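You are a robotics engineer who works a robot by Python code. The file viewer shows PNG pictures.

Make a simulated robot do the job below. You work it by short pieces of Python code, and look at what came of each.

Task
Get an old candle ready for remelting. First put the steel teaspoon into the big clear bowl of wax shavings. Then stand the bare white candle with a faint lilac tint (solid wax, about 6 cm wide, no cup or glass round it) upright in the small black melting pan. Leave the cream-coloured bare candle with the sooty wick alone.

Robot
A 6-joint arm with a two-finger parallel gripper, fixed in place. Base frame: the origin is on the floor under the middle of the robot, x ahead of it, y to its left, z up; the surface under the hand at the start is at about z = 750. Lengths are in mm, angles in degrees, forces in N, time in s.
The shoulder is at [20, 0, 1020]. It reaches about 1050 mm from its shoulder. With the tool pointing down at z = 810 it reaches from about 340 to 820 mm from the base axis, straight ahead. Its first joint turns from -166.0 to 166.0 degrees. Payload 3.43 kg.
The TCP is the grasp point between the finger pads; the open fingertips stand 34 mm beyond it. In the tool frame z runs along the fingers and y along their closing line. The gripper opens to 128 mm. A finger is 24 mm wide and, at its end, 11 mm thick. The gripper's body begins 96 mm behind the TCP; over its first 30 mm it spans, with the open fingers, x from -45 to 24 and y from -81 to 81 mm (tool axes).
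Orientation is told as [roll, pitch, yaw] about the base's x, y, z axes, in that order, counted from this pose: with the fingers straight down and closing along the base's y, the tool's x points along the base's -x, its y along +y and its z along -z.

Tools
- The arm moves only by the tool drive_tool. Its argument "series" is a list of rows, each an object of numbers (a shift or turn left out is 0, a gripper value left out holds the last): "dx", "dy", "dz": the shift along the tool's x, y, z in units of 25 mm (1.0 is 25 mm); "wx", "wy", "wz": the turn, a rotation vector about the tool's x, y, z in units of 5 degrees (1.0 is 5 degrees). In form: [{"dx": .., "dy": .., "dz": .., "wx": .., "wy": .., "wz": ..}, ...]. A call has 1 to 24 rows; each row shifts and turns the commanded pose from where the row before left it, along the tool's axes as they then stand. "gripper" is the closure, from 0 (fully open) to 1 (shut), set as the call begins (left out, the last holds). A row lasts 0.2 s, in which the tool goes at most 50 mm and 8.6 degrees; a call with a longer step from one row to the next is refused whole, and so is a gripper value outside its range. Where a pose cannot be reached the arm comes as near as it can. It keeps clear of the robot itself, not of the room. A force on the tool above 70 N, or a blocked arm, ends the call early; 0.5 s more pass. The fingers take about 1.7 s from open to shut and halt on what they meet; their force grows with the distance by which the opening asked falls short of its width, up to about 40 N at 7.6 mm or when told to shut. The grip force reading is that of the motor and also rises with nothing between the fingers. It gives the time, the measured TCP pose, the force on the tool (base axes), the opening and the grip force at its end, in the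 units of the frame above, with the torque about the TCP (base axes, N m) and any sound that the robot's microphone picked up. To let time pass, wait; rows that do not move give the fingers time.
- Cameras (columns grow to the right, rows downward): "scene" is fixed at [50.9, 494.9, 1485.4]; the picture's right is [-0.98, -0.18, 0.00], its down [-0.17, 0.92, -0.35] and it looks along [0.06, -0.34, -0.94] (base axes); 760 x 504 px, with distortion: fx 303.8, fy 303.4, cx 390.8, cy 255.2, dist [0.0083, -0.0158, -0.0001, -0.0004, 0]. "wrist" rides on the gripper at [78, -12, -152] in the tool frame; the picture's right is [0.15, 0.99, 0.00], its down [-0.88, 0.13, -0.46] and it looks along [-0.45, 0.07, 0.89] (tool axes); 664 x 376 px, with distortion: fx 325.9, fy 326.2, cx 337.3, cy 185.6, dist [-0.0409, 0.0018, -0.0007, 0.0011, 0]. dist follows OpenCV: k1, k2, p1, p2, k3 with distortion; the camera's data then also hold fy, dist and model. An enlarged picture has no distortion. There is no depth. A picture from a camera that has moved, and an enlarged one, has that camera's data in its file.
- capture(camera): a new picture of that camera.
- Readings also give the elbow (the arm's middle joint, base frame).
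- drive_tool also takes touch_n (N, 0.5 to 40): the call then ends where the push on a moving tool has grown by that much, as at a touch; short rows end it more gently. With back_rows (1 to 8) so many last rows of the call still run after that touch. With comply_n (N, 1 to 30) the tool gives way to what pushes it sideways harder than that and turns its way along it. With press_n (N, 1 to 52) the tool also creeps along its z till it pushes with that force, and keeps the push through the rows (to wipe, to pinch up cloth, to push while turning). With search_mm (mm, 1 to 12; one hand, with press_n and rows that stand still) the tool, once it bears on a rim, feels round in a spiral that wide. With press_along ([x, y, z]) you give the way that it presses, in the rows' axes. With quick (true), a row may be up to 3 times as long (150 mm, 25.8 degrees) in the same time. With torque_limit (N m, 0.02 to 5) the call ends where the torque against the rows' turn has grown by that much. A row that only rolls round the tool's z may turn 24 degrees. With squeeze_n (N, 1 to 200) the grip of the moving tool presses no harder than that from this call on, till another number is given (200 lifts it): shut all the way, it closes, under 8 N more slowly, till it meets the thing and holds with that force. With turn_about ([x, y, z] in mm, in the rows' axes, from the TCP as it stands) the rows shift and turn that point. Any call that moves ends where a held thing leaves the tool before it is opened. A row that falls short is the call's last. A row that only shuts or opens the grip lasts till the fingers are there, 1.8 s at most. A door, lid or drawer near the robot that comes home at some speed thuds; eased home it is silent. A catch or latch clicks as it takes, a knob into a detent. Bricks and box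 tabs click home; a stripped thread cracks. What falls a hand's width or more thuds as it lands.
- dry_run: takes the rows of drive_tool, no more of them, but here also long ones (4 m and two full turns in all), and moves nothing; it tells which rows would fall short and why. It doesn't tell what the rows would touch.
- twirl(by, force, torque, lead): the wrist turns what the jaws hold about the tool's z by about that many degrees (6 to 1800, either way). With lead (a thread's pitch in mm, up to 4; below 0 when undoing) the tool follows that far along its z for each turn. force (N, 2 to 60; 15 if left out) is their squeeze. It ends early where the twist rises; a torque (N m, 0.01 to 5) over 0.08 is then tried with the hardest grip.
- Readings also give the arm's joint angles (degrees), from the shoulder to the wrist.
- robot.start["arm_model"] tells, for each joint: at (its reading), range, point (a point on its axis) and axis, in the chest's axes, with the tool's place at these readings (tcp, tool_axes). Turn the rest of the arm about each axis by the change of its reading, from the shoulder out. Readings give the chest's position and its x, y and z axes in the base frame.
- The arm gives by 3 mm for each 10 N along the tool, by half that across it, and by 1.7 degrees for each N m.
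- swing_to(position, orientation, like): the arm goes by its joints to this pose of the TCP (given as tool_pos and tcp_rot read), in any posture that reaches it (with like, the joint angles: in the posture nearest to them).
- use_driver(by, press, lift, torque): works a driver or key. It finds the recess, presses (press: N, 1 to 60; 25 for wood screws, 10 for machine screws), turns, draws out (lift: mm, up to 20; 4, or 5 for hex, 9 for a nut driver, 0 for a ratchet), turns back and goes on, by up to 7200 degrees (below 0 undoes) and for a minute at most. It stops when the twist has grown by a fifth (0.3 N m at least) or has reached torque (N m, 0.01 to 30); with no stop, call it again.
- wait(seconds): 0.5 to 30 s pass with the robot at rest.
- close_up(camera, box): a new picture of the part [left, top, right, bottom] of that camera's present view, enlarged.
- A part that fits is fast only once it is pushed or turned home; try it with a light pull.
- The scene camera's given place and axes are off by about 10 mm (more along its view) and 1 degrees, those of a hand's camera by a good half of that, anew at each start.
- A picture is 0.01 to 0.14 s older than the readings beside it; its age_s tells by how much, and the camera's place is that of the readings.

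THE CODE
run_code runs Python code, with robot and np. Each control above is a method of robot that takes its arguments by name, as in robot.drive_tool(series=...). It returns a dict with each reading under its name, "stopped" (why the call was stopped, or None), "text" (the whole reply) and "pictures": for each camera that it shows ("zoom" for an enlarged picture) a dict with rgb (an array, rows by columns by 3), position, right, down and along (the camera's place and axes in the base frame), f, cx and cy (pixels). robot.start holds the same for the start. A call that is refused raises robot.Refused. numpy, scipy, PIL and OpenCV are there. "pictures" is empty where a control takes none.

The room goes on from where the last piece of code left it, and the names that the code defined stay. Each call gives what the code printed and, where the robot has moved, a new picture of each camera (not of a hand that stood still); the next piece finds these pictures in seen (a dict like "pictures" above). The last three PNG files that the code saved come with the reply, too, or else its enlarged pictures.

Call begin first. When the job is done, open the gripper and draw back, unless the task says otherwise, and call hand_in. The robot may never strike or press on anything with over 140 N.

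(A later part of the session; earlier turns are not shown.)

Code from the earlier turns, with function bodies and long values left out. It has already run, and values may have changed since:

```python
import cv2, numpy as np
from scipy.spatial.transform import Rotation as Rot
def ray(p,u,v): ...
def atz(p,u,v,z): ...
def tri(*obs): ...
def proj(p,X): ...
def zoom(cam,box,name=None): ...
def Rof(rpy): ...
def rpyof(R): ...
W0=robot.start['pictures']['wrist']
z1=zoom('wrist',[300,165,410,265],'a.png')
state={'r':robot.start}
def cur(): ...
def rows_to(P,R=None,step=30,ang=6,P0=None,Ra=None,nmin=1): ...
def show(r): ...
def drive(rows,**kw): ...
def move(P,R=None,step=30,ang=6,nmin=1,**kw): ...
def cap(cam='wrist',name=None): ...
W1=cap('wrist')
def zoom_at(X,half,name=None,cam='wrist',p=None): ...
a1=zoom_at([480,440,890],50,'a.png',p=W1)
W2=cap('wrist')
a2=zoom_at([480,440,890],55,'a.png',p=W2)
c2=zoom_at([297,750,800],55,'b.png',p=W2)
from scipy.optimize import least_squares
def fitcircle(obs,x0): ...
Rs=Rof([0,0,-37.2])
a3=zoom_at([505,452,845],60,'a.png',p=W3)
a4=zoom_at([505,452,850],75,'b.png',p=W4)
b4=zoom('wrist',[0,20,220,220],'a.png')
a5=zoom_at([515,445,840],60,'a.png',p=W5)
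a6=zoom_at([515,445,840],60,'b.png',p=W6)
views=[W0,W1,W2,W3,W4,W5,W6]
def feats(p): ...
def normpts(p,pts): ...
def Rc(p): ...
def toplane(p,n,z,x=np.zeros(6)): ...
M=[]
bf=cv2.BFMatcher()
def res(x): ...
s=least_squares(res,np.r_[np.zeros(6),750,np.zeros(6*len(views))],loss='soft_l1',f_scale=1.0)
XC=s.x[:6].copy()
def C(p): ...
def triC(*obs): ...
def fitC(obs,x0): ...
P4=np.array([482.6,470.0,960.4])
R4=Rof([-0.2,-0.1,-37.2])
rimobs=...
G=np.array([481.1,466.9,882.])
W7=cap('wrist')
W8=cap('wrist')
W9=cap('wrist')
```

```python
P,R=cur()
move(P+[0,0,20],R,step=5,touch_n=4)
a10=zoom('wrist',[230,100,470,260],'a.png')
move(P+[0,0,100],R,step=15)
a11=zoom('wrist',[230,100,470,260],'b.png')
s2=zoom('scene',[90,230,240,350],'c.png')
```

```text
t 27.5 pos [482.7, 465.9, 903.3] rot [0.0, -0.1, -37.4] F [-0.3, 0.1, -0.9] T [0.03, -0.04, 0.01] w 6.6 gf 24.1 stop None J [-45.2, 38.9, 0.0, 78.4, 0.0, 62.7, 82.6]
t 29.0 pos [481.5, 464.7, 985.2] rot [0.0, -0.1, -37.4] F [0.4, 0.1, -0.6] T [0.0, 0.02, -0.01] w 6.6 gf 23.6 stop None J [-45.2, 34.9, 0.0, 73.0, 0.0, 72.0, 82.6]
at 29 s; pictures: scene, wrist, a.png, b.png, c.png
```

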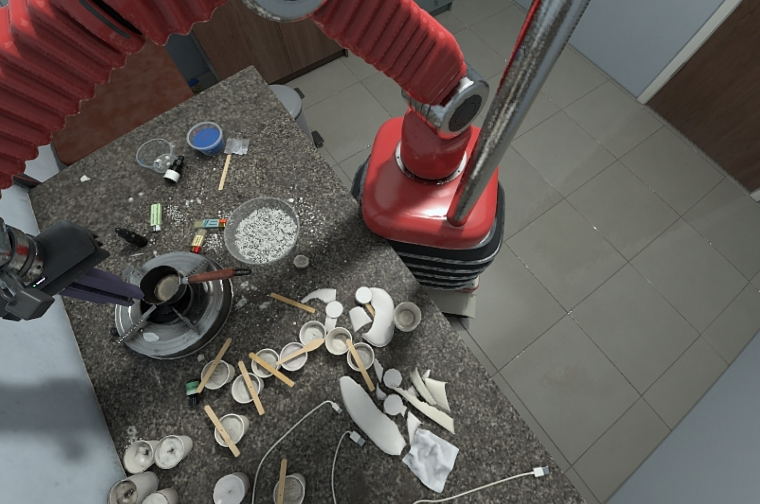

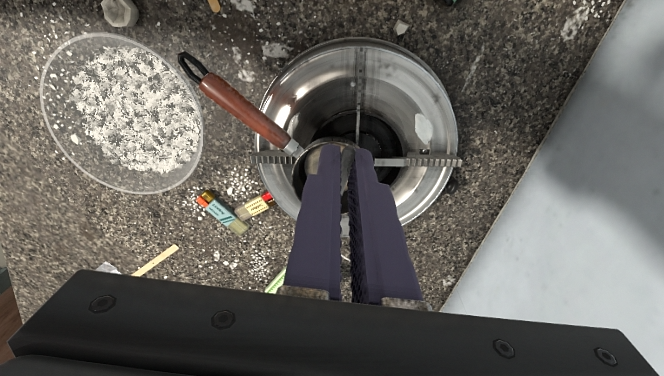

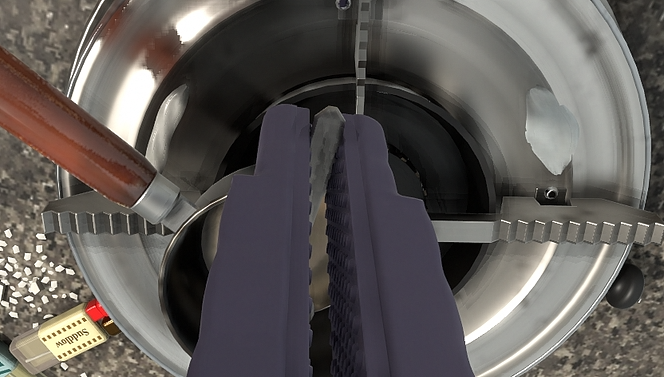

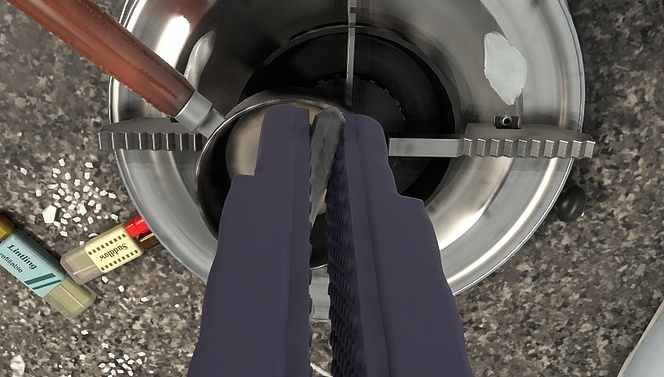

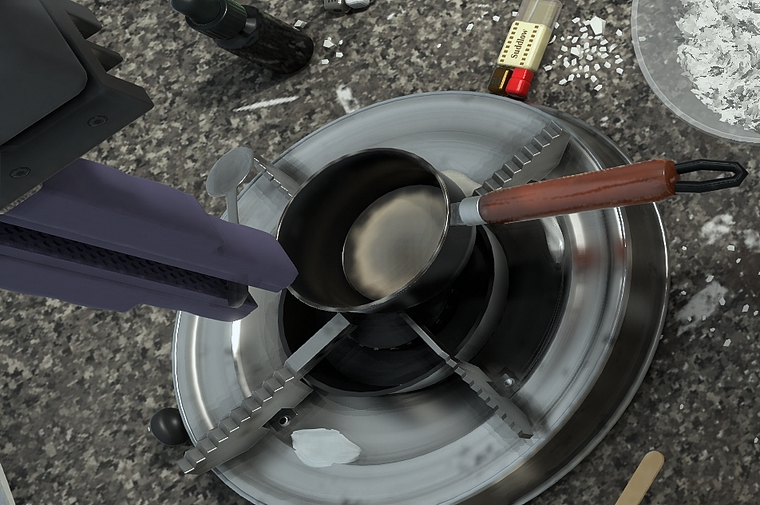

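```python
Pg=np.array([482,466,884.5]);Rg=Rof([0,0,-37.4])
sp_end=Rg.T@(np.array([465.8,478.5,871])-Pg);sp_tip=Rg.T@(np.array([551,412,810])-Pg);print(sp_end,sp_tip)
move([465,325,985],Rs,step=20);V1=cap('wrist');v1=zoom_at([383,259,790],95,'a.png',p=V1)
move([375,200,985],Rs,step=20);V2=cap('wrist');v2=zoom_at([383,259,790],95,'b.png',p=V2)
def cloud(p,q):
    fp,fq=feats(p),feats(q)
    ms=[a for a,b in bf.knnMatch(fp[1],fq[1],k=2) if a.distance<0.8*b.distance]
    out=[]
    cp,cq=C(p),C(q)
    for m in ms:
        X,e=tri((cp,*fp[0][m.queryIdx]),(cq,*fq[0][m.trainIdx]))
        if e[0]<1.2: out.append(X)
    return np.array(out)
X=np.vstack([cloud(V1,V2),cloud(V1,W0),cloud(V2,W0),cloud(W1,W0)])
rr=np.hypot(X[:,0]-383,X[:,1]-259)
for a in range(0,80,10):
    m=(rr>=a)&(rr<a+10)
    if m.any(): print(a,m.sum(),np.percentile(X[m,2],[10,50,90]))
```

```text
[20.46  0.09 13.5 ] [-87.61  -0.99  74.5 ]
t 31.0 pos [464.4, 326.7, 984.5] rot [0.0, 0.0, -37.4] F [-1.0, 0.0, 0.1] T [0.01, 0.02, 0.0] w 6.6 gf 24.1 stop None J [-36.2, 20.0, 0.0, 96.6, 0.1, 63.4, 73.5]
t 33.3 pos [374.7, 197.7, 986.6] rot [-0.3, 0.0, -36.8] F [-0.9, -0.3, -0.1] T [0.02, -0.04, 0.02] w 6.6 gf 24.2 stop None J [-29.2, 1.0, 0.0, 121.0, -0.1, 58.3, 66.1]
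0 3 [784.06 785.21 787.33]
10 3 [784.76 786.26 787.85]
20 2 [ 811.9   912.52 1013.14]
30 5 [783.16 785.73 787.81]
40 1 [779.62 779.62 779.62]
50 4 [784.03 785.3  786.25]
60 15 [782.45 784.65 787.03]
70 3 [778.83 785.6  785.85]
at 33 s; pictures: scene, wrist, a.png, b.png
```

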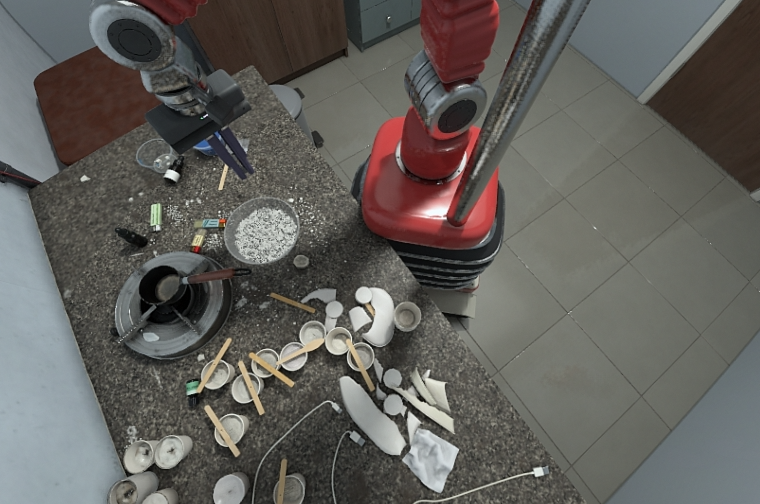

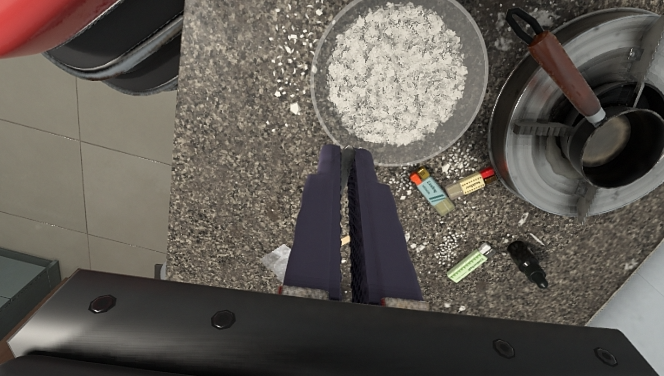

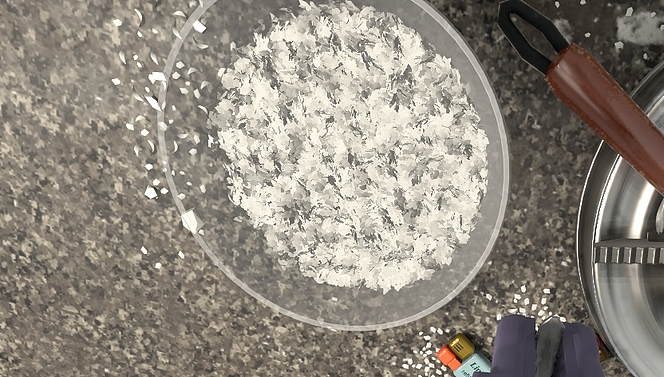

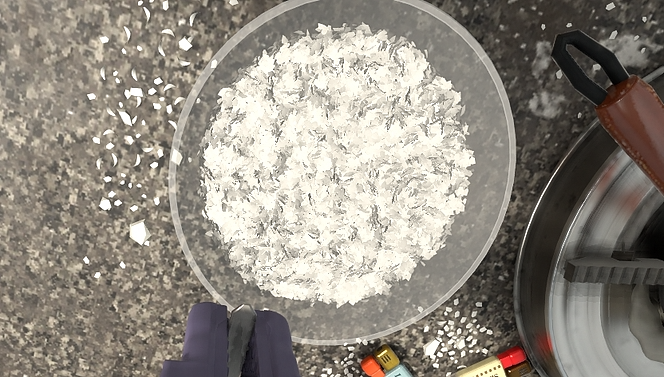

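```python
print('bowl',fitC([(v1,[(158,115),(185,15),(200,245),(355,331),(470,275),(510,175),(490,80),(430,0)]),(v2,[(168,185),(200,72),(285,0),(440,10),(517,150),(480,265),(350,346),(205,280)])],[385,255,810,85]))
print('shav',fitC([(v1,[(212,120),(230,200),(370,290),(487,180),(465,90),(320,2)]),(v2,[(200,175),(240,75),(340,27),(470,150),(430,255),(330,303)])],[385,255,785,65]))
# tilt about tool y so that the spoon's tip rises
for a in (25,-25):
    Rt=Rs@Rot.from_rotvec([0,np.radians(a),0]).as_matrix()
    print(a,Rt@sp_end,Rt@sp_tip,Rt@np.array([12,0,34]),Rt@np.array([-12,0,34]),rpyof(Rt))
```

```text
bowl (array([381.58, 256.45, 807.81,  86.4 ]), array([-1.3,  0.1,  0.4,  1.6, -1.3,  0.2, -0.1,  0.2,  0.5,  1.1,  0.8,
       -0.5, -0.3,  0. ,  1.1, -2.4]))
shav (array([381.99, 256.35, 780.17,  72.15]), array([ 0.3,  0.5,  0.6,  1.4, -1. , -0.6, -0. ,  0.1,  0.1,  0.6, -0.4,
       -1.4]))
25 [-19.26  14.73  -3.59] [  37.57  -29.76 -104.55] [-20.11  15.26 -25.74] [ -2.78   2.11 -35.89] [  0.   25.  -37.2]
-25 [-10.17   7.83 -20.88] [ 87.73 -67.83 -30.49] [  2.78  -2.11 -35.89] [ 20.11 -15.26 -25.74] [  0.  -25.  -37.2]
at 33 s; pictures: none, as the robot has not moved
```

```python
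Rt=Rs@Rot.from_rotvec([0,np.radians(-22),0]).as_matrix()
mid=Rt@(sp_end+sp_tip)/2
B=np.array([381.7-mid[0],256.4-mid[1],0]);print(B,Rt@sp_tip)
print(robot.dry_run(series=rows_to(B+[0,0,820],Rt))['text'])
move(B+[0,0,950],Rt,step=20,ang=4)
move(B+[0,0,860],Rt,step=15)
s3=zoom('scene',[200,170,340,290],'a.png')
```

```text
[344.05 285.54   0.  ] [ 86.34 -66.77 -36.25]
every row is in reach
t 34.9 pos [344.7, 287.2, 950.5] rot [0.3, -22.0, -37.2] F [0.4, -0.3, 0.1] T [0.01, 0.05, 0.0] w 6.7 gf 24.2 stop None J [-54.0, 7.1, 0.0, 122.6, -27.7, 53.7, 108.4]
t 36.8 pos [345.2, 284.3, 858.7] rot [0.1, -21.9, -37.2] F [0.5, 0.6, -0.2] T [-0.02, 0.0, 0.01] w 6.7 gf 24.2 stop None J [-53.8, 16.4, 0.0, 126.9, -33.7, 42.2, 117.4]
at 37 s; pictures: scene, wrist, a.png
```

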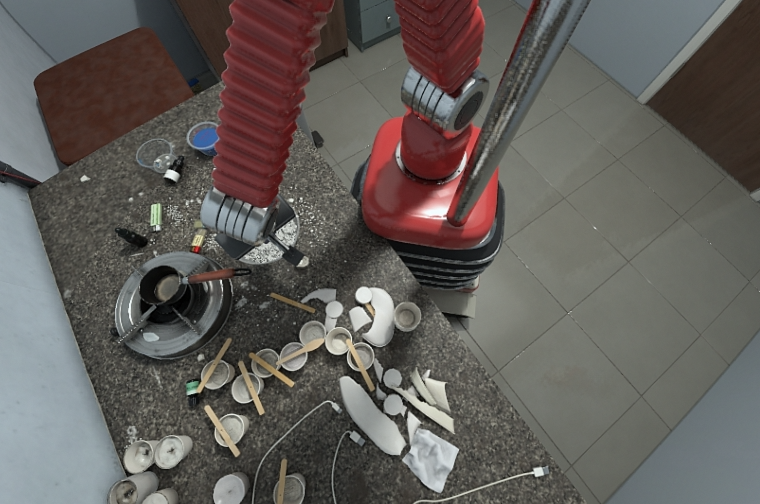

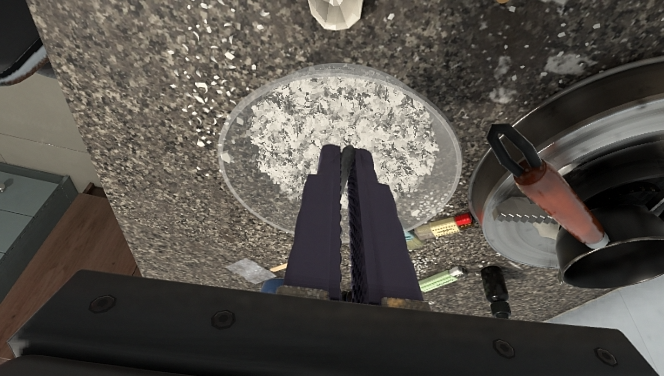

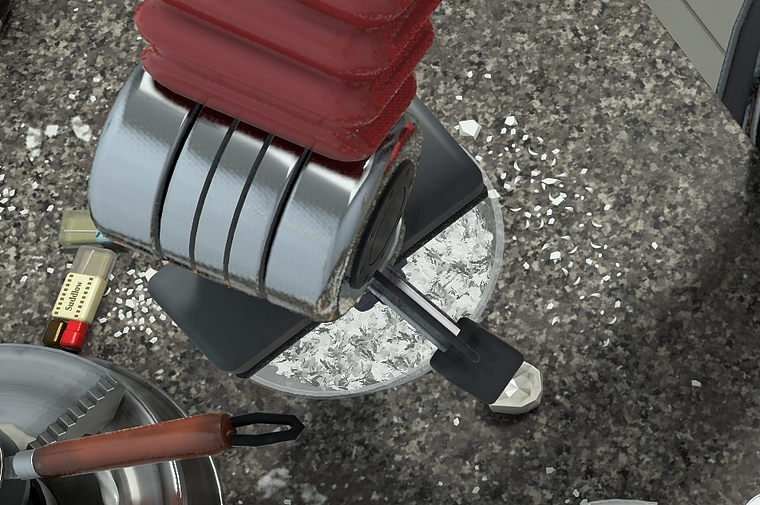

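```python
move(B+[0,0,830],Rt,step=5,touch_n=2)
r=move(B+[0,0,819],Rt,step=1.5,touch_n=1.5)
print(r['text'])
a12=zoom('wrist',[210,50,480,250],'a.png')
```

```text
t 38.5 pos [343.3, 286.1, 830.6] rot [-0.1, -22.1, -37.4] F [0.9, -0.3, 0.2] T [0.01, 0.03, -0.02] w 6.9 gf 24.5 stop None J [-54.1, 19.9, 0.0, 127.4, -36.4, 39.3, 121.3]
t 40.6 pos [344.3, 286.6, 820.6] rot [-0.1, -22.1, -37.4] F [-0.4, 0.5, 0.3] T [-0.04, -0.02, 0.05] w 6.9 gf 25.6 stop None J [-54.1, 21.4, 0.0, 127.4, -37.6, 38.1, 122.8]
clock: 40.6
tool_pos: [344.3, 286.6, 820.6]
tcp_rot: [-0.1, -22.1, -37.4]
wrist_force: [-0.4, 0.5, 0.3]
wrist_torque: [-0.04, -0.02, 0.05]
grip_width: 6.9
grip_force: 25.6
joint angles: [-54.1, 21.4, 0.0, 127.4, -37.6, 38.1, 122.8]
elbow: [128.0, 148.7, 1377.3]
joints allow a turn about the tool's z of: [50.0, -290.0]
chest position: [0.1, -0.8, 1017.3]
chest axes: [[1.0, 0.0, -0.0002], [0.0, 1.0, -0.0001], [0.0002, 0.0001, 1.0]]
at 41 s; pictures: scene, wrist, a.png
```

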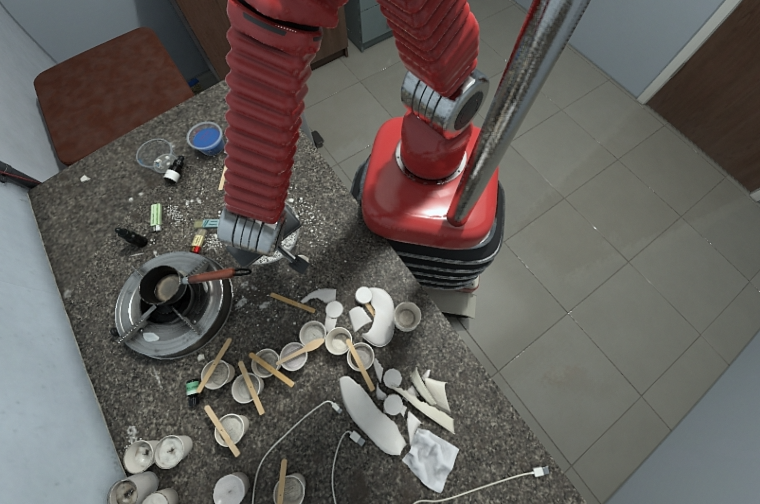

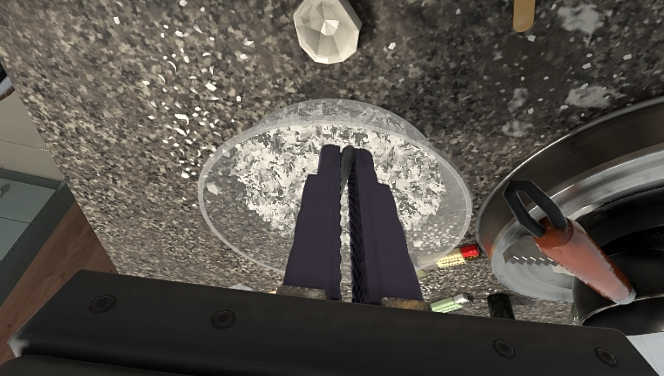

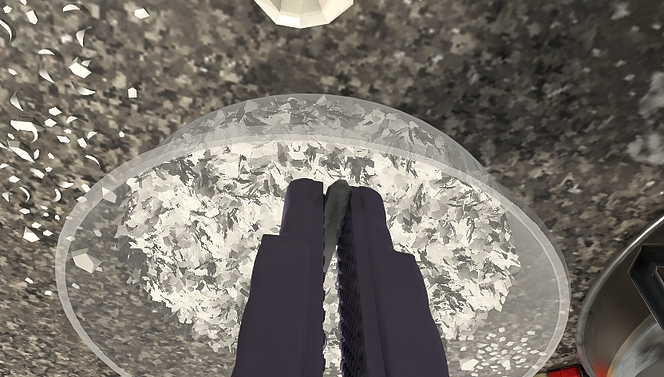

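```python
P,R=cur()
r=move(P+[0,0,-5],R,step=0.8,touch_n=1.5)
r=robot.wait(seconds=0.6);show(r)
a12=zoom('wrist',[280,110,420,230],'a.png')
```

```text
t 46.1 pos [344.2, 285.9, 814.2] rot [-0.1, -22.2, -37.4] F [-0.4, -0.1, 1.3] T [-0.03, -0.05, 0.0] w 6.3 gf 24.2 stop None J [-54.0, 22.0, 0.0, 127.6, -38.3, 37.5, 123.6]
t 46.8 pos [344.2, 285.9, 814.2] rot [-0.1, -22.2, -37.4] F [-0.2, 0.7, 1.4] T [-0.03, -0.03, -0.02] w 6.3 gf 24.5 stop None J [-54.0, 22.0, 0.0, 127.6, -38.3, 37.5, 123.6]
at 47 s; pictures: scene, wrist, a.png
```

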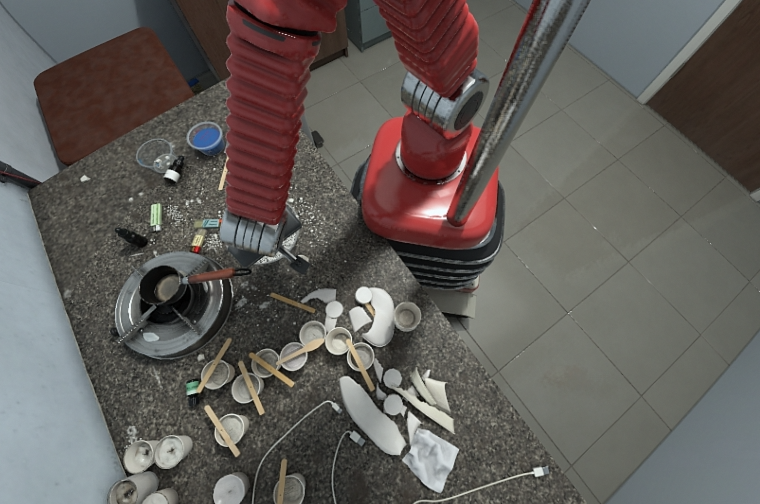

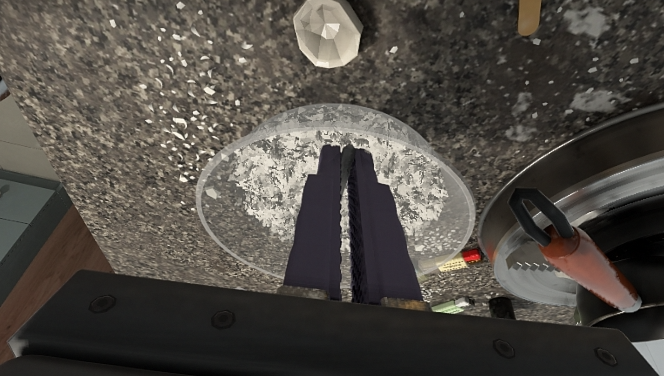

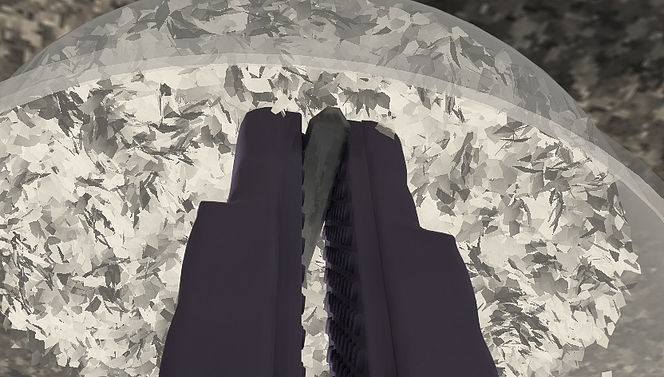

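```python
P,R=cur()
move(P+[0,0,2],R)
r=drive([{}]*5,gripper=0.80);print(r['text'])
a12=zoom('wrist',[250,100,450,280],'a.png')
P,R=cur()
move(P+[0,0,30],R,step=6)
move(P+[0,0,110],R,step=20)
move([400,260,985],Rs,step=20,ang=4,gripper=0.0)
V3=cap('wrist');v3=zoom_at([383,259,790],95,'b.png',p=V3)
```

```text
t 51.1 pos [343.8, 285.1, 815.6] rot [0.0, -22.1, -37.4] F [-0.6, -0.1, 0.2] T [0.02, -0.06, -0.01] w 6.4 gf 24.7 stop None J [-54.0, 21.7, 0.0, 127.7, -38.1, 37.6, 123.4]
t 52.8 pos [344.0, 285.1, 815.1] rot [-0.1, -22.1, -37.4] F [0.8, 0.0, 0.7] T [-0.02, -0.02, -0.01] w 25.7 gf 0.0 stop None J [-54.0, 21.8, 0.0, 127.6, -38.1, 37.5, 123.4]
clock: 52.8
tool_pos: [344.0, 285.1, 815.1]
tcp_rot: [-0.1, -22.1, -37.4]
wrist_force: [0.8, 0.0, 0.7]
mean force: [0.11, 0.07, 0.51]
wrist_torque: [-0.02, -0.02, -0.01]
grip_width: 25.7
grip_force: 0.0
joint angles: [-54.0, 21.8, 0.0, 127.6, -38.1, 37.5, 123.4]
elbow: [127.7, 149.4, 1375.6]
joints allow a turn about the tool's z of: [50.0, -290.0]
chest position: [0.1, -0.8, 1017.3]
chest axes: [[1.0, 0.0, -0.0002], [0.0, 1.0, -0.0001], [0.0002, 0.0001, 1.0]]
t 54.5 pos [344.7, 285.5, 845.4] rot [0.0, -21.9, -37.4] F [-0.6, 1.0, -0.2] T [0.0, -0.01, 0.02] w 25.6 gf 0.1 stop None J [-54.0, 18.0, 0.0, 127.1, -34.9, 41.0, 119.2]
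t 55.8 pos [343.3, 285.8, 926.8] rot [0.0, -22.1, -37.3] F [-0.2, -0.1, -0.2] T [0.03, 0.02, 0.01] w 25.6 gf 0.0 stop None J [-54.1, 9.3, 0.0, 124.1, -28.9, 51.0, 110.7]
t 57.5 pos [401.4, 258.9, 984.4] rot [-0.3, 0.0, -37.2] F [0.0, -0.3, 0.5] T [-0.03, -0.02, 0.02] w 127.9 gf 0.1 stop None J [-34.4, 8.2, 0.0, 112.7, -0.2, 59.3, 71.7]
at 58 s; pictures: scene, wrist, a.png, b.png
```

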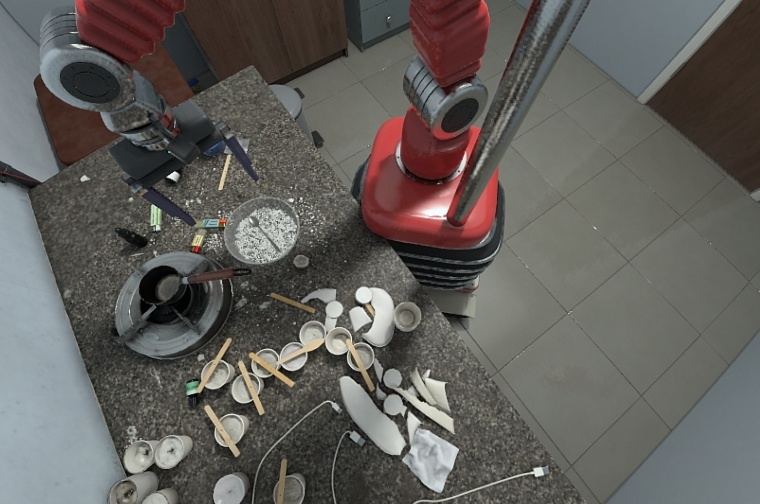

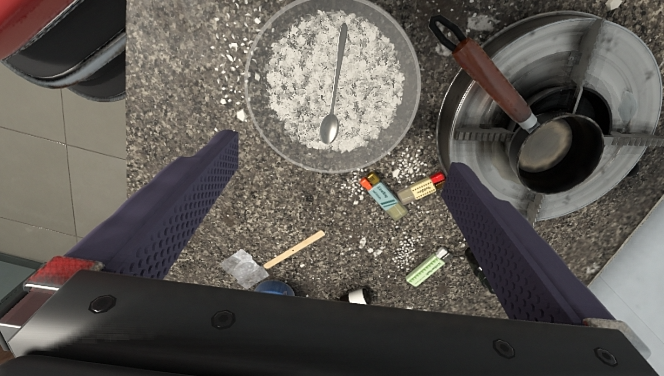

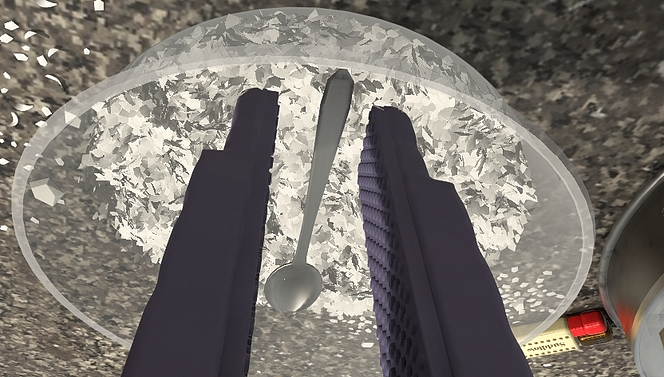

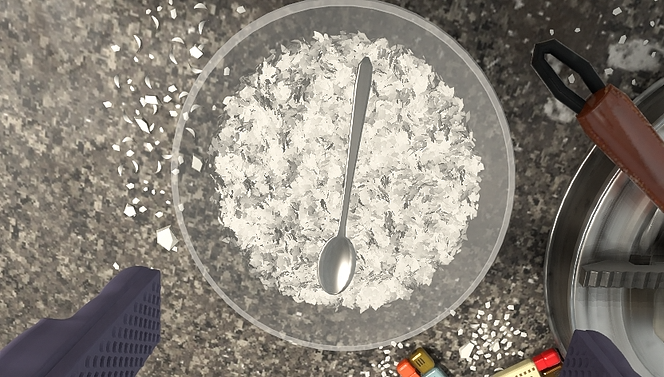

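```python
move([380,450,1020],Rof([0,0,15]),step=35,ang=7)
move([260,660,1000],Rof([0,0,65]),step=35,ang=7)
U1=cap('wrist');u1=zoom_at([293,772,775],55,'a.png',p=U1)
u1b=zoom_at([360,800,790],95,'b.png',p=U1)
```

```text
t 59.7 pos [376.2, 450.6, 1021.3] rot [-0.1, 0.0, 15.2] F [1.1, -0.5, -0.4] T [0.01, -0.03, -0.02] w 127.9 gf 0.1 stop None J [-51.6, 21.8, 0.0, 88.6, -0.1, 69.7, 36.5]
t 61.8 pos [262.1, 662.6, 997.2] rot [-0.5, 0.2, 65.1] F [-0.2, -0.3, -0.1] T [0.05, -0.01, 0.01] w 127.9 gf 0.0 stop None J [-70.0, 43.5, 0.0, 56.7, -0.3, 80.0, 5.0]
at 62 s; pictures: scene, wrist, a.png, b.png
```

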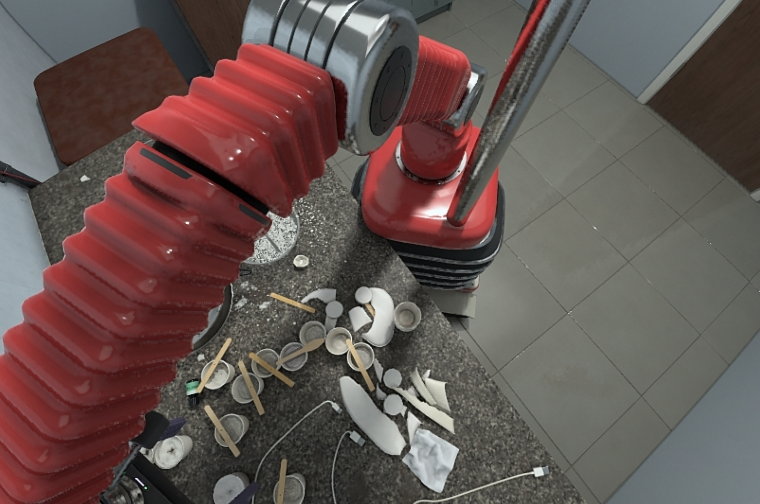

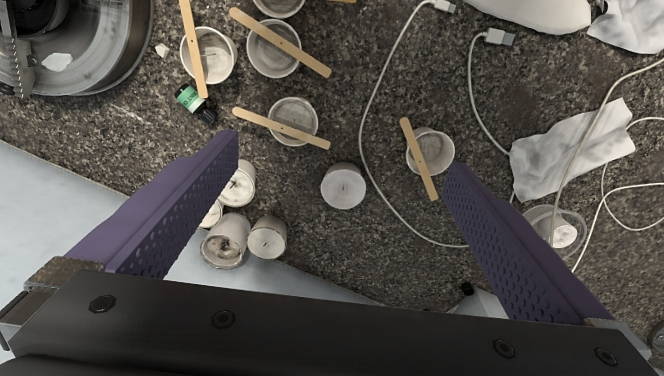

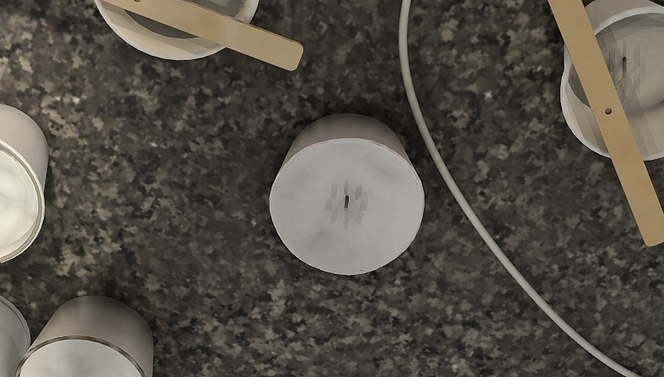

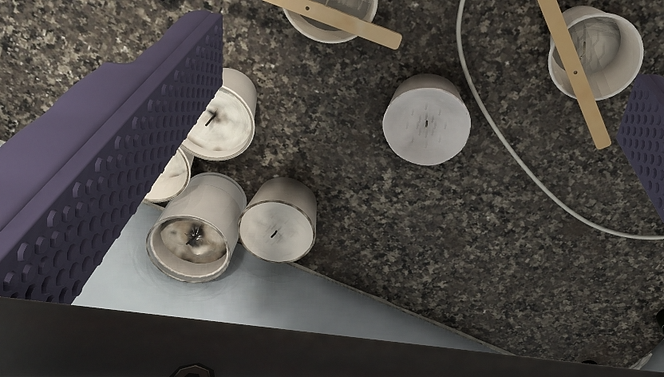

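```python
cobs=[(u1,[(269,202),(345,138),(425,205),(350,275),(292,156),(402,157),(292,252),(403,254)]),(c2,[(303,175),(360,233),(465,120),(410,62),(340,96),(440,190),(320,221),(450,81)])]
print('top',fitC(cobs,[293,772,783,30]))
print('wick',triC((c2,371,152),(u1,347,197)),triC((c2,385,153),(u1,347,207)))
for u,v in [(345,114),(310,122),(385,122),(295,137)]:
    print(atz(C(u1),u,v,750.5))
for u,v in [(275,175),(285,135),(283,198)]:
    print(atz(C(c2),u,v,750.5))
for z in (900,850,810):
  for lean in (0,5,10):
    Rk=Rof([0,0,69])@Rot.from_rotvec([0,np.radians(-lean),0]).as_matrix()
    print(z,lean,robot.dry_run(series=rows_to([293,772,z],Rk,step=200,ang=30))['text'])
```

```text
top (array([293.9 , 772.16, 782.41,  28.76]), array([ 0.3, -1.6, -0. ,  1.6, -0.3, -1. ,  0.4,  1.1,  1.1, -1.3, -0.9,
        1.1,  0.8, -1.8,  0.7, -0.2]))
wick (array([293.9 , 771.92, 774.42]), [1.0, 1.0]) (array([293.91, 771.73, 783.45]), [0.7, 0.7])
[288.34 749.92 750.5 ]
[302.33 749.37 750.5 ]
[274.37 757.49 750.5 ]
[309.82 753.84 750.5 ]
[305.83 750.03 750.5 ]
[291.5  748.16 750.5 ]
[313.45 756.65 750.5 ]
900 0 would fall short: row 1 (row 1: the arm is stretched; short by 37.0 mm and 1.0 degrees; no clear posture reaches the last pose from here; it does with the tool turned by [27.0, 12.0, 0.0] degrees about the base axes)
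900 5 every row is in reach
900 10 every row is in reach
850 0 would fall short: row 1 (row 1: the arm is stretched; short by 32.0 mm and 1.0 degrees; no clear posture reaches the last pose from here; it does with the tool turned by [27.0, 12.0, 0.0] degrees about the base axes)
850 5 every row is in reach
850 10 every row is in reach
810 0 would fall short: row 2 (row 2: the arm is stretched; short by 29.0 mm and 1.0 degrees; no clear posture reaches the last pose from here; it does with the tool turned by [27.0, 12.0, 0.0] degrees about the base axes)
810 5 every row is in reach
810 10 every row is in reach
at 62 s; pictures: scene, wrist
```

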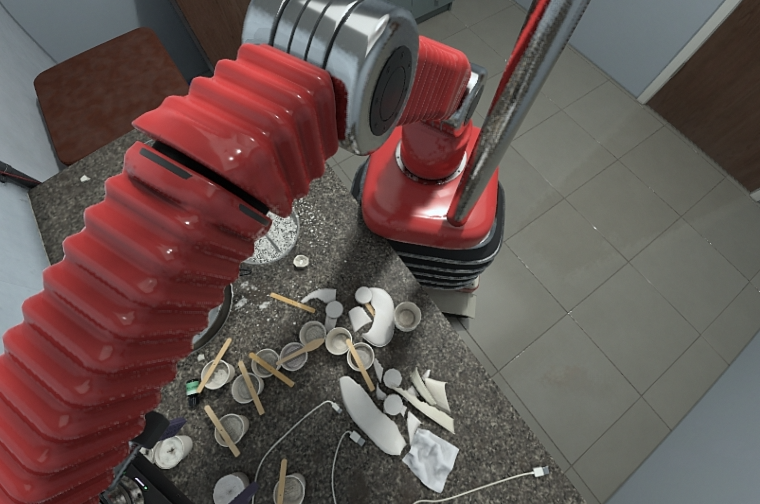

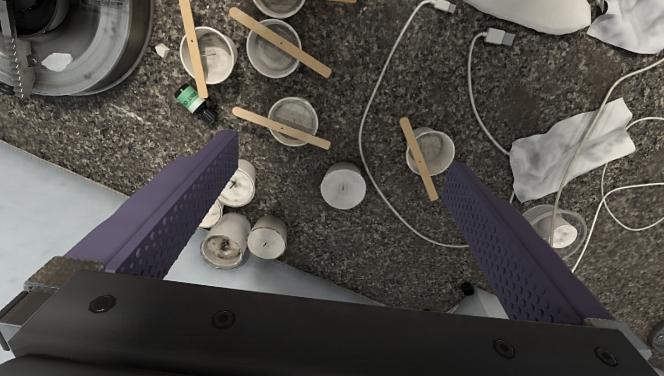

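```python
def Rlean(yaw,lean): return Rof([0,0,yaw])@Rot.from_rotvec([0,np.radians(-lean),0]).as_matrix()
move([255,680,880],Rlean(69,35),step=25,ang=5)
U2=cap('wrist');u2=zoom_at([293,772,770],50,'a.png',p=U2)
move([290,765,880],Rlean(69,8),step=25,ang=5)
U3=cap('wrist');u3=zoom_at([293,772,775],55,'b.png',p=U3)
```

```text
t 63.9 pos [256.6, 678.0, 883.3] rot [0.1, -35.5, 68.6] F [-0.3, 0.1, 0.8] T [0.02, -0.02, 0.01] w 127.9 gf 0.2 stop None J [-71.3, 33.1, 0.0, 99.8, -6.5, 11.9, 8.6]
t 65.7 pos [289.9, 765.8, 876.3] rot [0.2, -7.7, 68.8] F [-0.6, 0.3, -0.1] T [-0.02, 0.01, -0.01] w 127.9 gf 0.1 stop None J [-70.6, 64.2, 0.0, 35.8, -0.1, 72.4, 1.7]
at 66 s; pictures: scene, wrist, a.png, b.png
```

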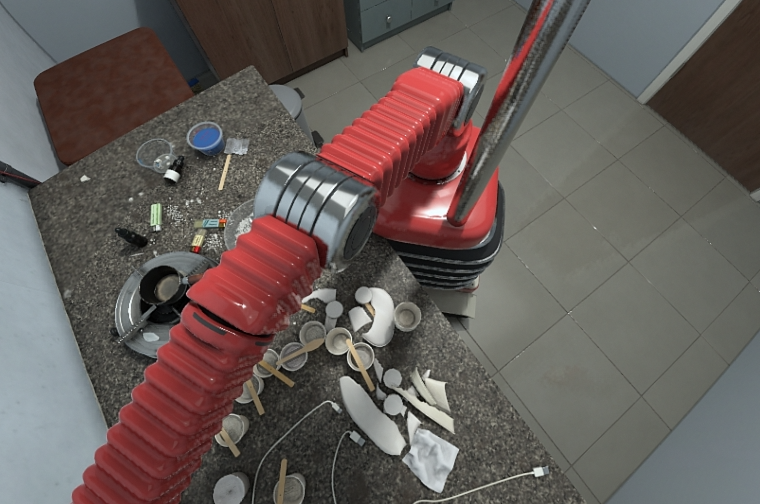

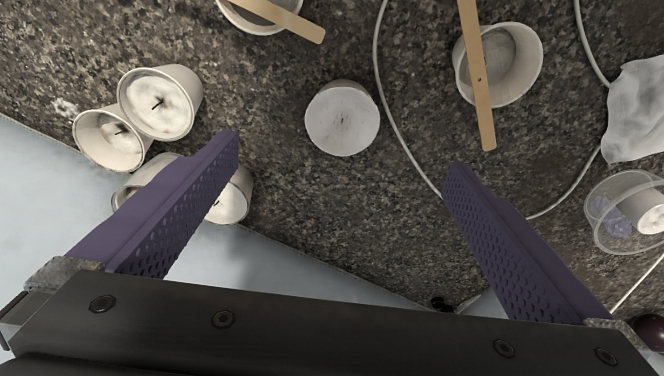

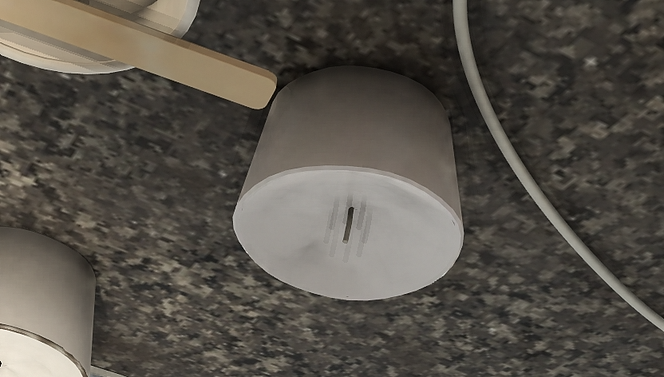

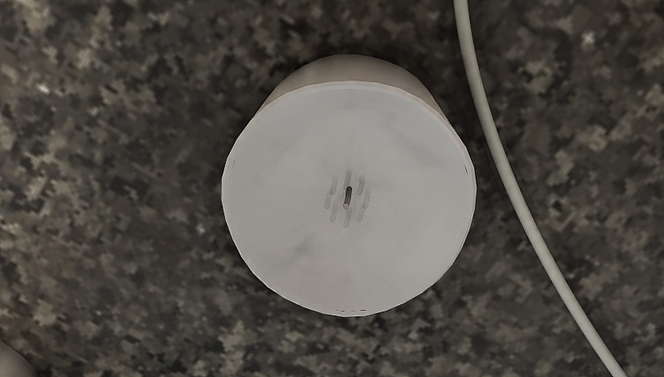

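```python
o2=(u2,[(233,222),(355,168),(464,243),(360,300),(270,178),(430,192),(275,278),(430,283)])
o3=(u3,[(221,195),(350,82),(477,200),(352,317),(255,116),(440,113),(258,282),(442,281)])
print('top',fitC([o2,o3],[293,772,783,30]))
print('top',fitC(cobs+[o2,o3],[293,772,783,30]))
print('wick',triC((c2,371,152),(u1,347,197),(u2,351,208),(u3,349,187)),triC((c2,385,153),(u1,347,207),(u2,345,241),(u3,347,206)))
pts=np.array([atz(C(u2),u,v,750.5) for u,v in [(275,95),(300,76),(350,66),(400,73),(435,95),(449,118)]]+[atz(C(u3),u,v,750.5) for u,v in [(275,90),(310,62),(350,54),(400,67),(430,95)]])
print(np.hypot(pts[:,0]-293.9,pts[:,1]-772.2))
print(pts)
```

```text
top (array([293.15, 769.36, 784.73,  28.44]), array([-0.5, -0.6,  0.7,  0.2, -0.4,  0.2, -0.5, -0.4,  0.6, -0.3, -0.2,
       -0.1,  0.7,  0.2,  0.4, -0.1]))
top (array([293.63, 770.86, 783.69,  28.64]), array([ 0.2, -2.2,  0.1,  2.3, -0.9, -1.3,  0.8,  1.6,  0.8, -0.8, -0.6,
        0.7,  0.1, -1.1,  0.8, -0.2, -0.5, -0.5,  0.7,  0.1, -0.4,  0.3,
       -0.6, -0.5,  0.5,  0.7, -0.1, -1.2,  1.4,  1.1, -0.4, -0.8]))
wick (array([293.6 , 770.71, 774.79]), [0.1, 1.9, 0.5, 1.7]) (array([293.76, 770.13, 785.15]), [0.1, 1.3, 0.3, 1.2])
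[25.25 25.92 26.35 27.05 26.37 25.3  25.85 26.65 26.61 26.2  25.3 ]
[[310.74 753.39 750.5 ]
 [302.42 747.72 750.5 ]
 [289.24 746.26 750.5 ]
 [277.71 750.53 750.5 ]
 [270.77 759.53 750.5 ]
 [268.88 768.47 750.5 ]
 [308.25 750.7  750.5 ]
 [298.4  745.93 750.5 ]
 [288.67 746.1  750.5 ]
 [277.66 751.65 750.5 ]
 [271.82 759.84 750.5 ]]
at 66 s; pictures: none, as the robot has not moved
```

```python
move([280,720,960],Rlean(69,8),step=25)
Rp=Rlean(19.4,7)
move([530,425,960],Rp,step=35,ang=6)
Q1=cap('wrist');q1=zoom_at([534,426,830],65,'a.png',p=Q1)
move([495,412,935],Rlean(19.4,32),step=20,ang=5)
Q2=cap('wrist');q2=zoom_at([534,426,830],70,'b.png',p=Q2)
move([570,440,945],Rlean(19.4,-12),step=20,ang=5)
Q3=cap('wrist');q3=zoom_at([534,426,830],70,'c.png',p=Q3)
```

```text
t 66.9 pos [279.5, 718.7, 961.3] rot [0.2, -8.2, 68.9] F [-0.8, -0.3, 0.1] T [-0.02, -0.01, 0.0] w 127.9 gf 0.1 stop None J [-70.2, 48.9, 0.0, 52.5, 0.0, 70.4, 1.2]
t 69.7 pos [530.9, 425.0, 957.2] rot [0.1, -7.1, 19.4] F [-0.2, -0.4, 0.1] T [0.02, 0.02, 0.03] w 127.9 gf 0.1 stop None J [-40.6, 33.2, 0.0, 80.2, -2.8, 60.0, 22.4]
t 71.1 pos [496.1, 412.6, 938.1] rot [-0.3, -31.8, 19.6] F [0.5, -0.6, -0.8] T [0.0, -0.01, -0.01] w 127.9 gf 0.0 stop None J [-46.5, 20.2, 0.0, 109.5, -34.5, 25.4, 55.2]
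t 73.4 pos [570.0, 440.3, 946.8] rot [0.1, 12.2, 19.8] F [-1.1, 0.0, 0.7] T [0.01, -0.02, -0.02] w 127.9 gf 0.1 stop None J [-37.4, 55.7, 0.0, 42.5, 3.6, 93.4, 17.4]
at 73 s; pictures: scene, wrist, a.png, b.png, c.png
```

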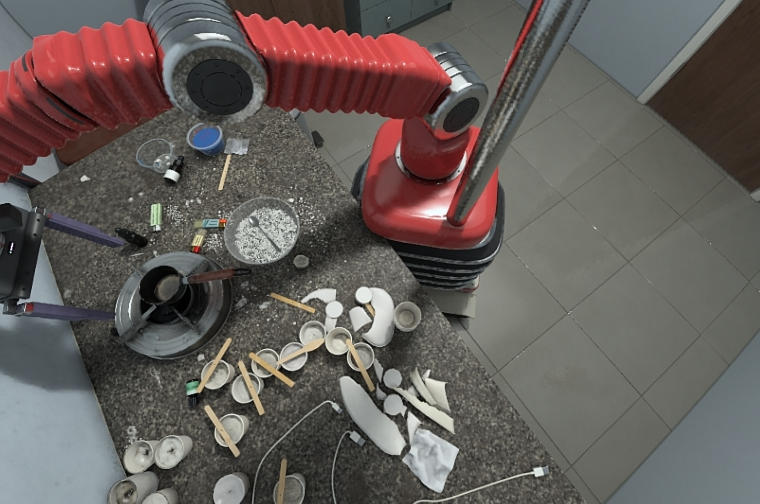

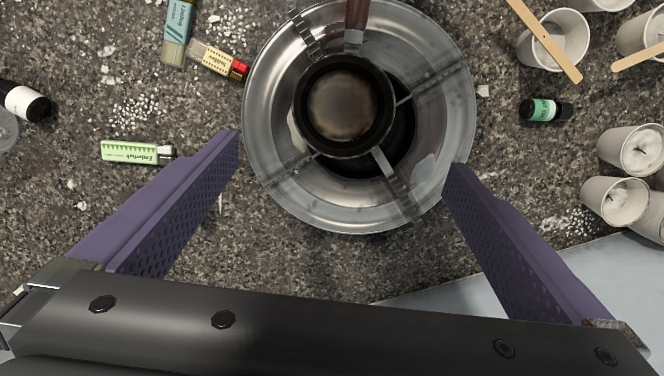

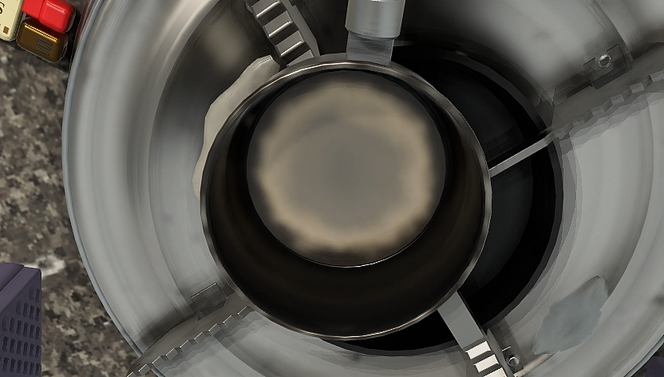

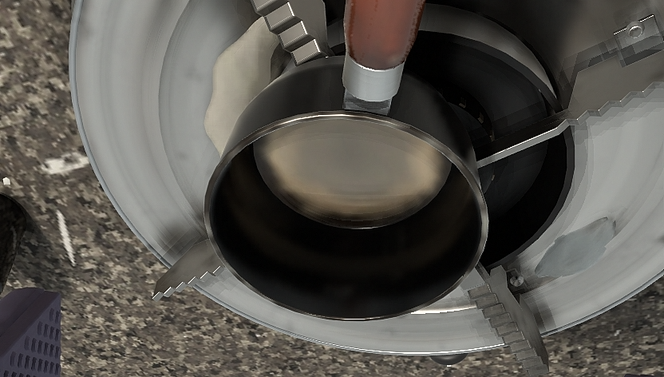

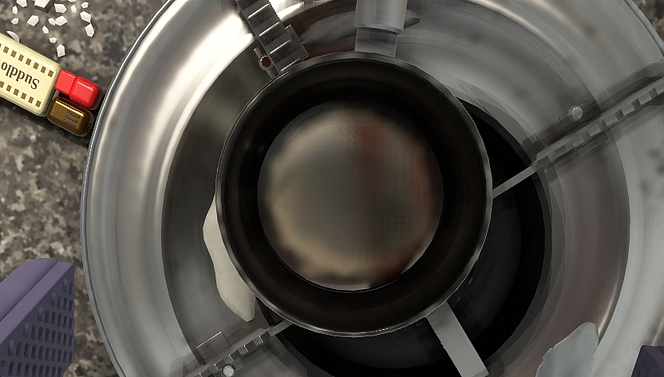

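```python
ro=[(q1,[(200,200),(345,61),(492,195),(350,341),(243,100),(450,101),(244,300),(449,300)]),(q2,[(203,215),(345,111),(489,220),(350,321),(250,135),(440,138),(245,288),(450,290)]),(q3,[(215,195),(355,53),(493,195),(352,336),(257,93),(452,94),(256,294),(452,294)])]
print('rim outer',fitC(ro,[534,426,842,42]))
fo=[(q1,[(247,170),(345,266),(445,170),(277,239),(416,238)]),(q2,[(254,150),(350,228),(451,168),(290,208),(410,215)]),(q3,[(258,195),(350,290),(443,197),(350,102),(285,262),(415,263)])]
print('floor',fitC(fo,[534,426,810,31]))
print('bracket',triC((q1,346,60),(q2,343,108),(q3,355,53)),triC((q1,392,63),(q2,389,112),(q3,396,56)))
for p,pts in [(q1,[(207,200),(485,195),(345,68),(350,336)]),(q3,[(222,195),(486,195),(352,331)])]:
    print([round(float(np.hypot(*(atz(C(p),u,v,842)[:2]-[534,426]))),1) for u,v in pts])
```

```text
rim outer (array([534.55, 425.82, 843.38,  41.45]), array([ 0.9,  0.1, -0.8,  0.2,  1. , -0.2,  0.4, -0.5,  0.3,  0.2, -0. ,
        0.3, -0.1,  0.9,  1.2, -0.9, -1.3, -0.8,  1. , -0.3, -1.2,  0.2,
       -1.3,  0.6]))
floor (array([534.9 , 426.07, 811.4 ,  30.77]), array([ 1.3, -0.1, -0.8,  0.8, -0.7,  0.3, -0. ,  0.1,  0.2, -0.4, -1.2,
       -0.1,  1.3, -0.5, -1. ,  0.9]))
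bracket (array([498.36, 406.38, 841.47]), [1.0, 0.2, 1.2]) (array([493.44, 417.18, 841.47]), [0.8, 0.4, 1.2])
[40.9, 38.4, 39.1, 41.0]
[38.7, 40.2, 40.2]
at 73 s; pictures: none, as the robot has not moved
```

```python
move([530,450,970],Rp,step=25,ang=5)
Rk=Rlean(69,7)
move([290,740,940],Rk,step=35,ang=6,gripper=0.375)
cand=np.array([293.3,770,784.5])
K=cand-28*Rk[:,2];print(K)
move(K+[0,0,30],Rk,step=15)
U4=cap('wrist');u4=zoom_at([293,772,785],75,'a.png',p=U4)
```

```text
t 74.7 pos [529.8, 450.7, 968.4] rot [-0.1, -7.2, 19.4] F [0.5, -0.1, -0.5] T [0.01, -0.03, 0.02] w 127.9 gf 0.1 stop None J [-42.6, 34.8, 0.0, 76.0, -3.3, 62.6, 24.6]
t 77.3 pos [291.5, 740.3, 939.4] rot [-0.2, -7.2, 68.7] F [0.4, 0.1, -0.3] T [0.01, -0.03, -0.02] w 91.6 gf 0.0 stop None J [-70.0, 56.5, 0.0, 41.3, -0.4, 75.1, 1.4]
[292.08 766.81 812.29]
t 79.5 pos [291.3, 766.1, 844.0] rot [0.1, -6.7, 69.1] F [-0.6, -0.4, 0.0] T [-0.01, -0.05, 0.01] w 79.7 gf 0.0 stop None J [-70.6, 67.0, 0.0, 35.0, -0.1, 71.2, 1.4]
at 80 s; pictures: scene, wrist, a.png
```

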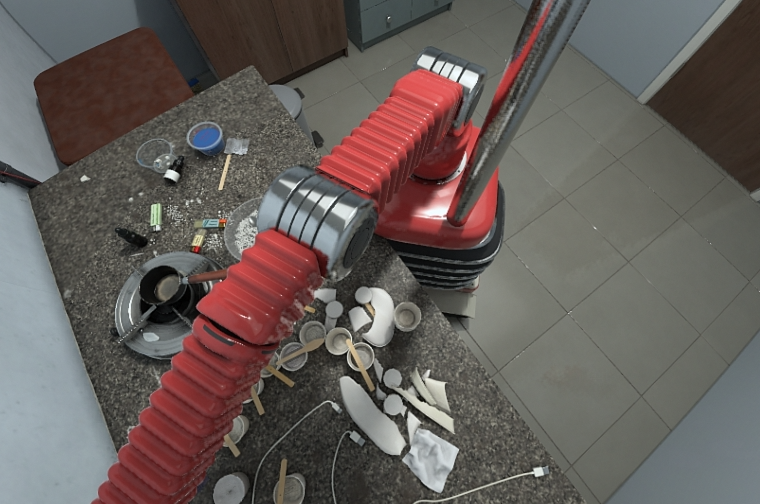

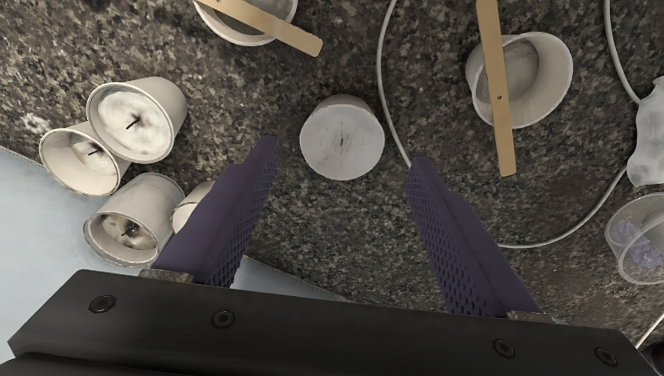

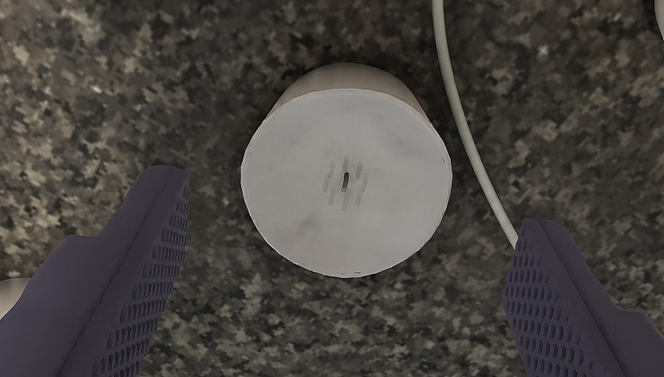

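```python
o4=(u4,[(241,178),(345,89),(452,180),(350,277),(270,117),(420,115),(272,250),(425,247)])
print(fitC([o2,o3,o4],[293,772,783,30]))
def fitfixed(p,pts,z):
    X=np.array([atz(C(p),u,v,z) for u,v in pts])[:,:2]
    s=least_squares(lambda x:np.hypot(*(X-x[:2]).T)-x[2],np.r_[X.mean(0),30]);return s.x
print(fitfixed(*o4,784.5))
move(K,Rk,step=4,touch_n=3)
r=robot.wait(seconds=0.5);state['r']=r;show(r)
U5=cap('wrist');u5=zoom_at([293,772,785],75,'a.png',p=U5)
```

```text
(array([293.41, 769.59, 784.53,  28.46]), array([-0.6, -0.5,  0.9,  0.2, -0.5,  0.4, -0.6, -0.3,  0.4, -0.1, -0. ,
       -0.2,  0.7,  0.5,  0.2, -0.1,  0.4, -0.4, -0.3, -0.1,  0.2, -0.3,
        0.4, -0.1]))
[293.8  769.7   28.43]
t 81.6 pos [291.7, 769.5, 812.6] rot [0.1, -7.3, 68.7] F [-0.4, 0.0, 0.2] T [0.0, -0.01, 0.01] w 79.7 gf 0.1 stop None J [-70.6, 68.6, 0.0, 36.7, -0.2, 67.5, 1.9]
t 82.2 pos [291.8, 769.6, 812.7] rot [0.1, -7.4, 68.7] F [0.2, 0.4, -0.3] T [0.01, -0.02, -0.02] w 79.7 gf 0.2 stop None J [-70.6, 68.5, 0.0, 36.7, -0.2, 67.5, 1.9]
at 82 s; pictures: scene, wrist, a.png
```

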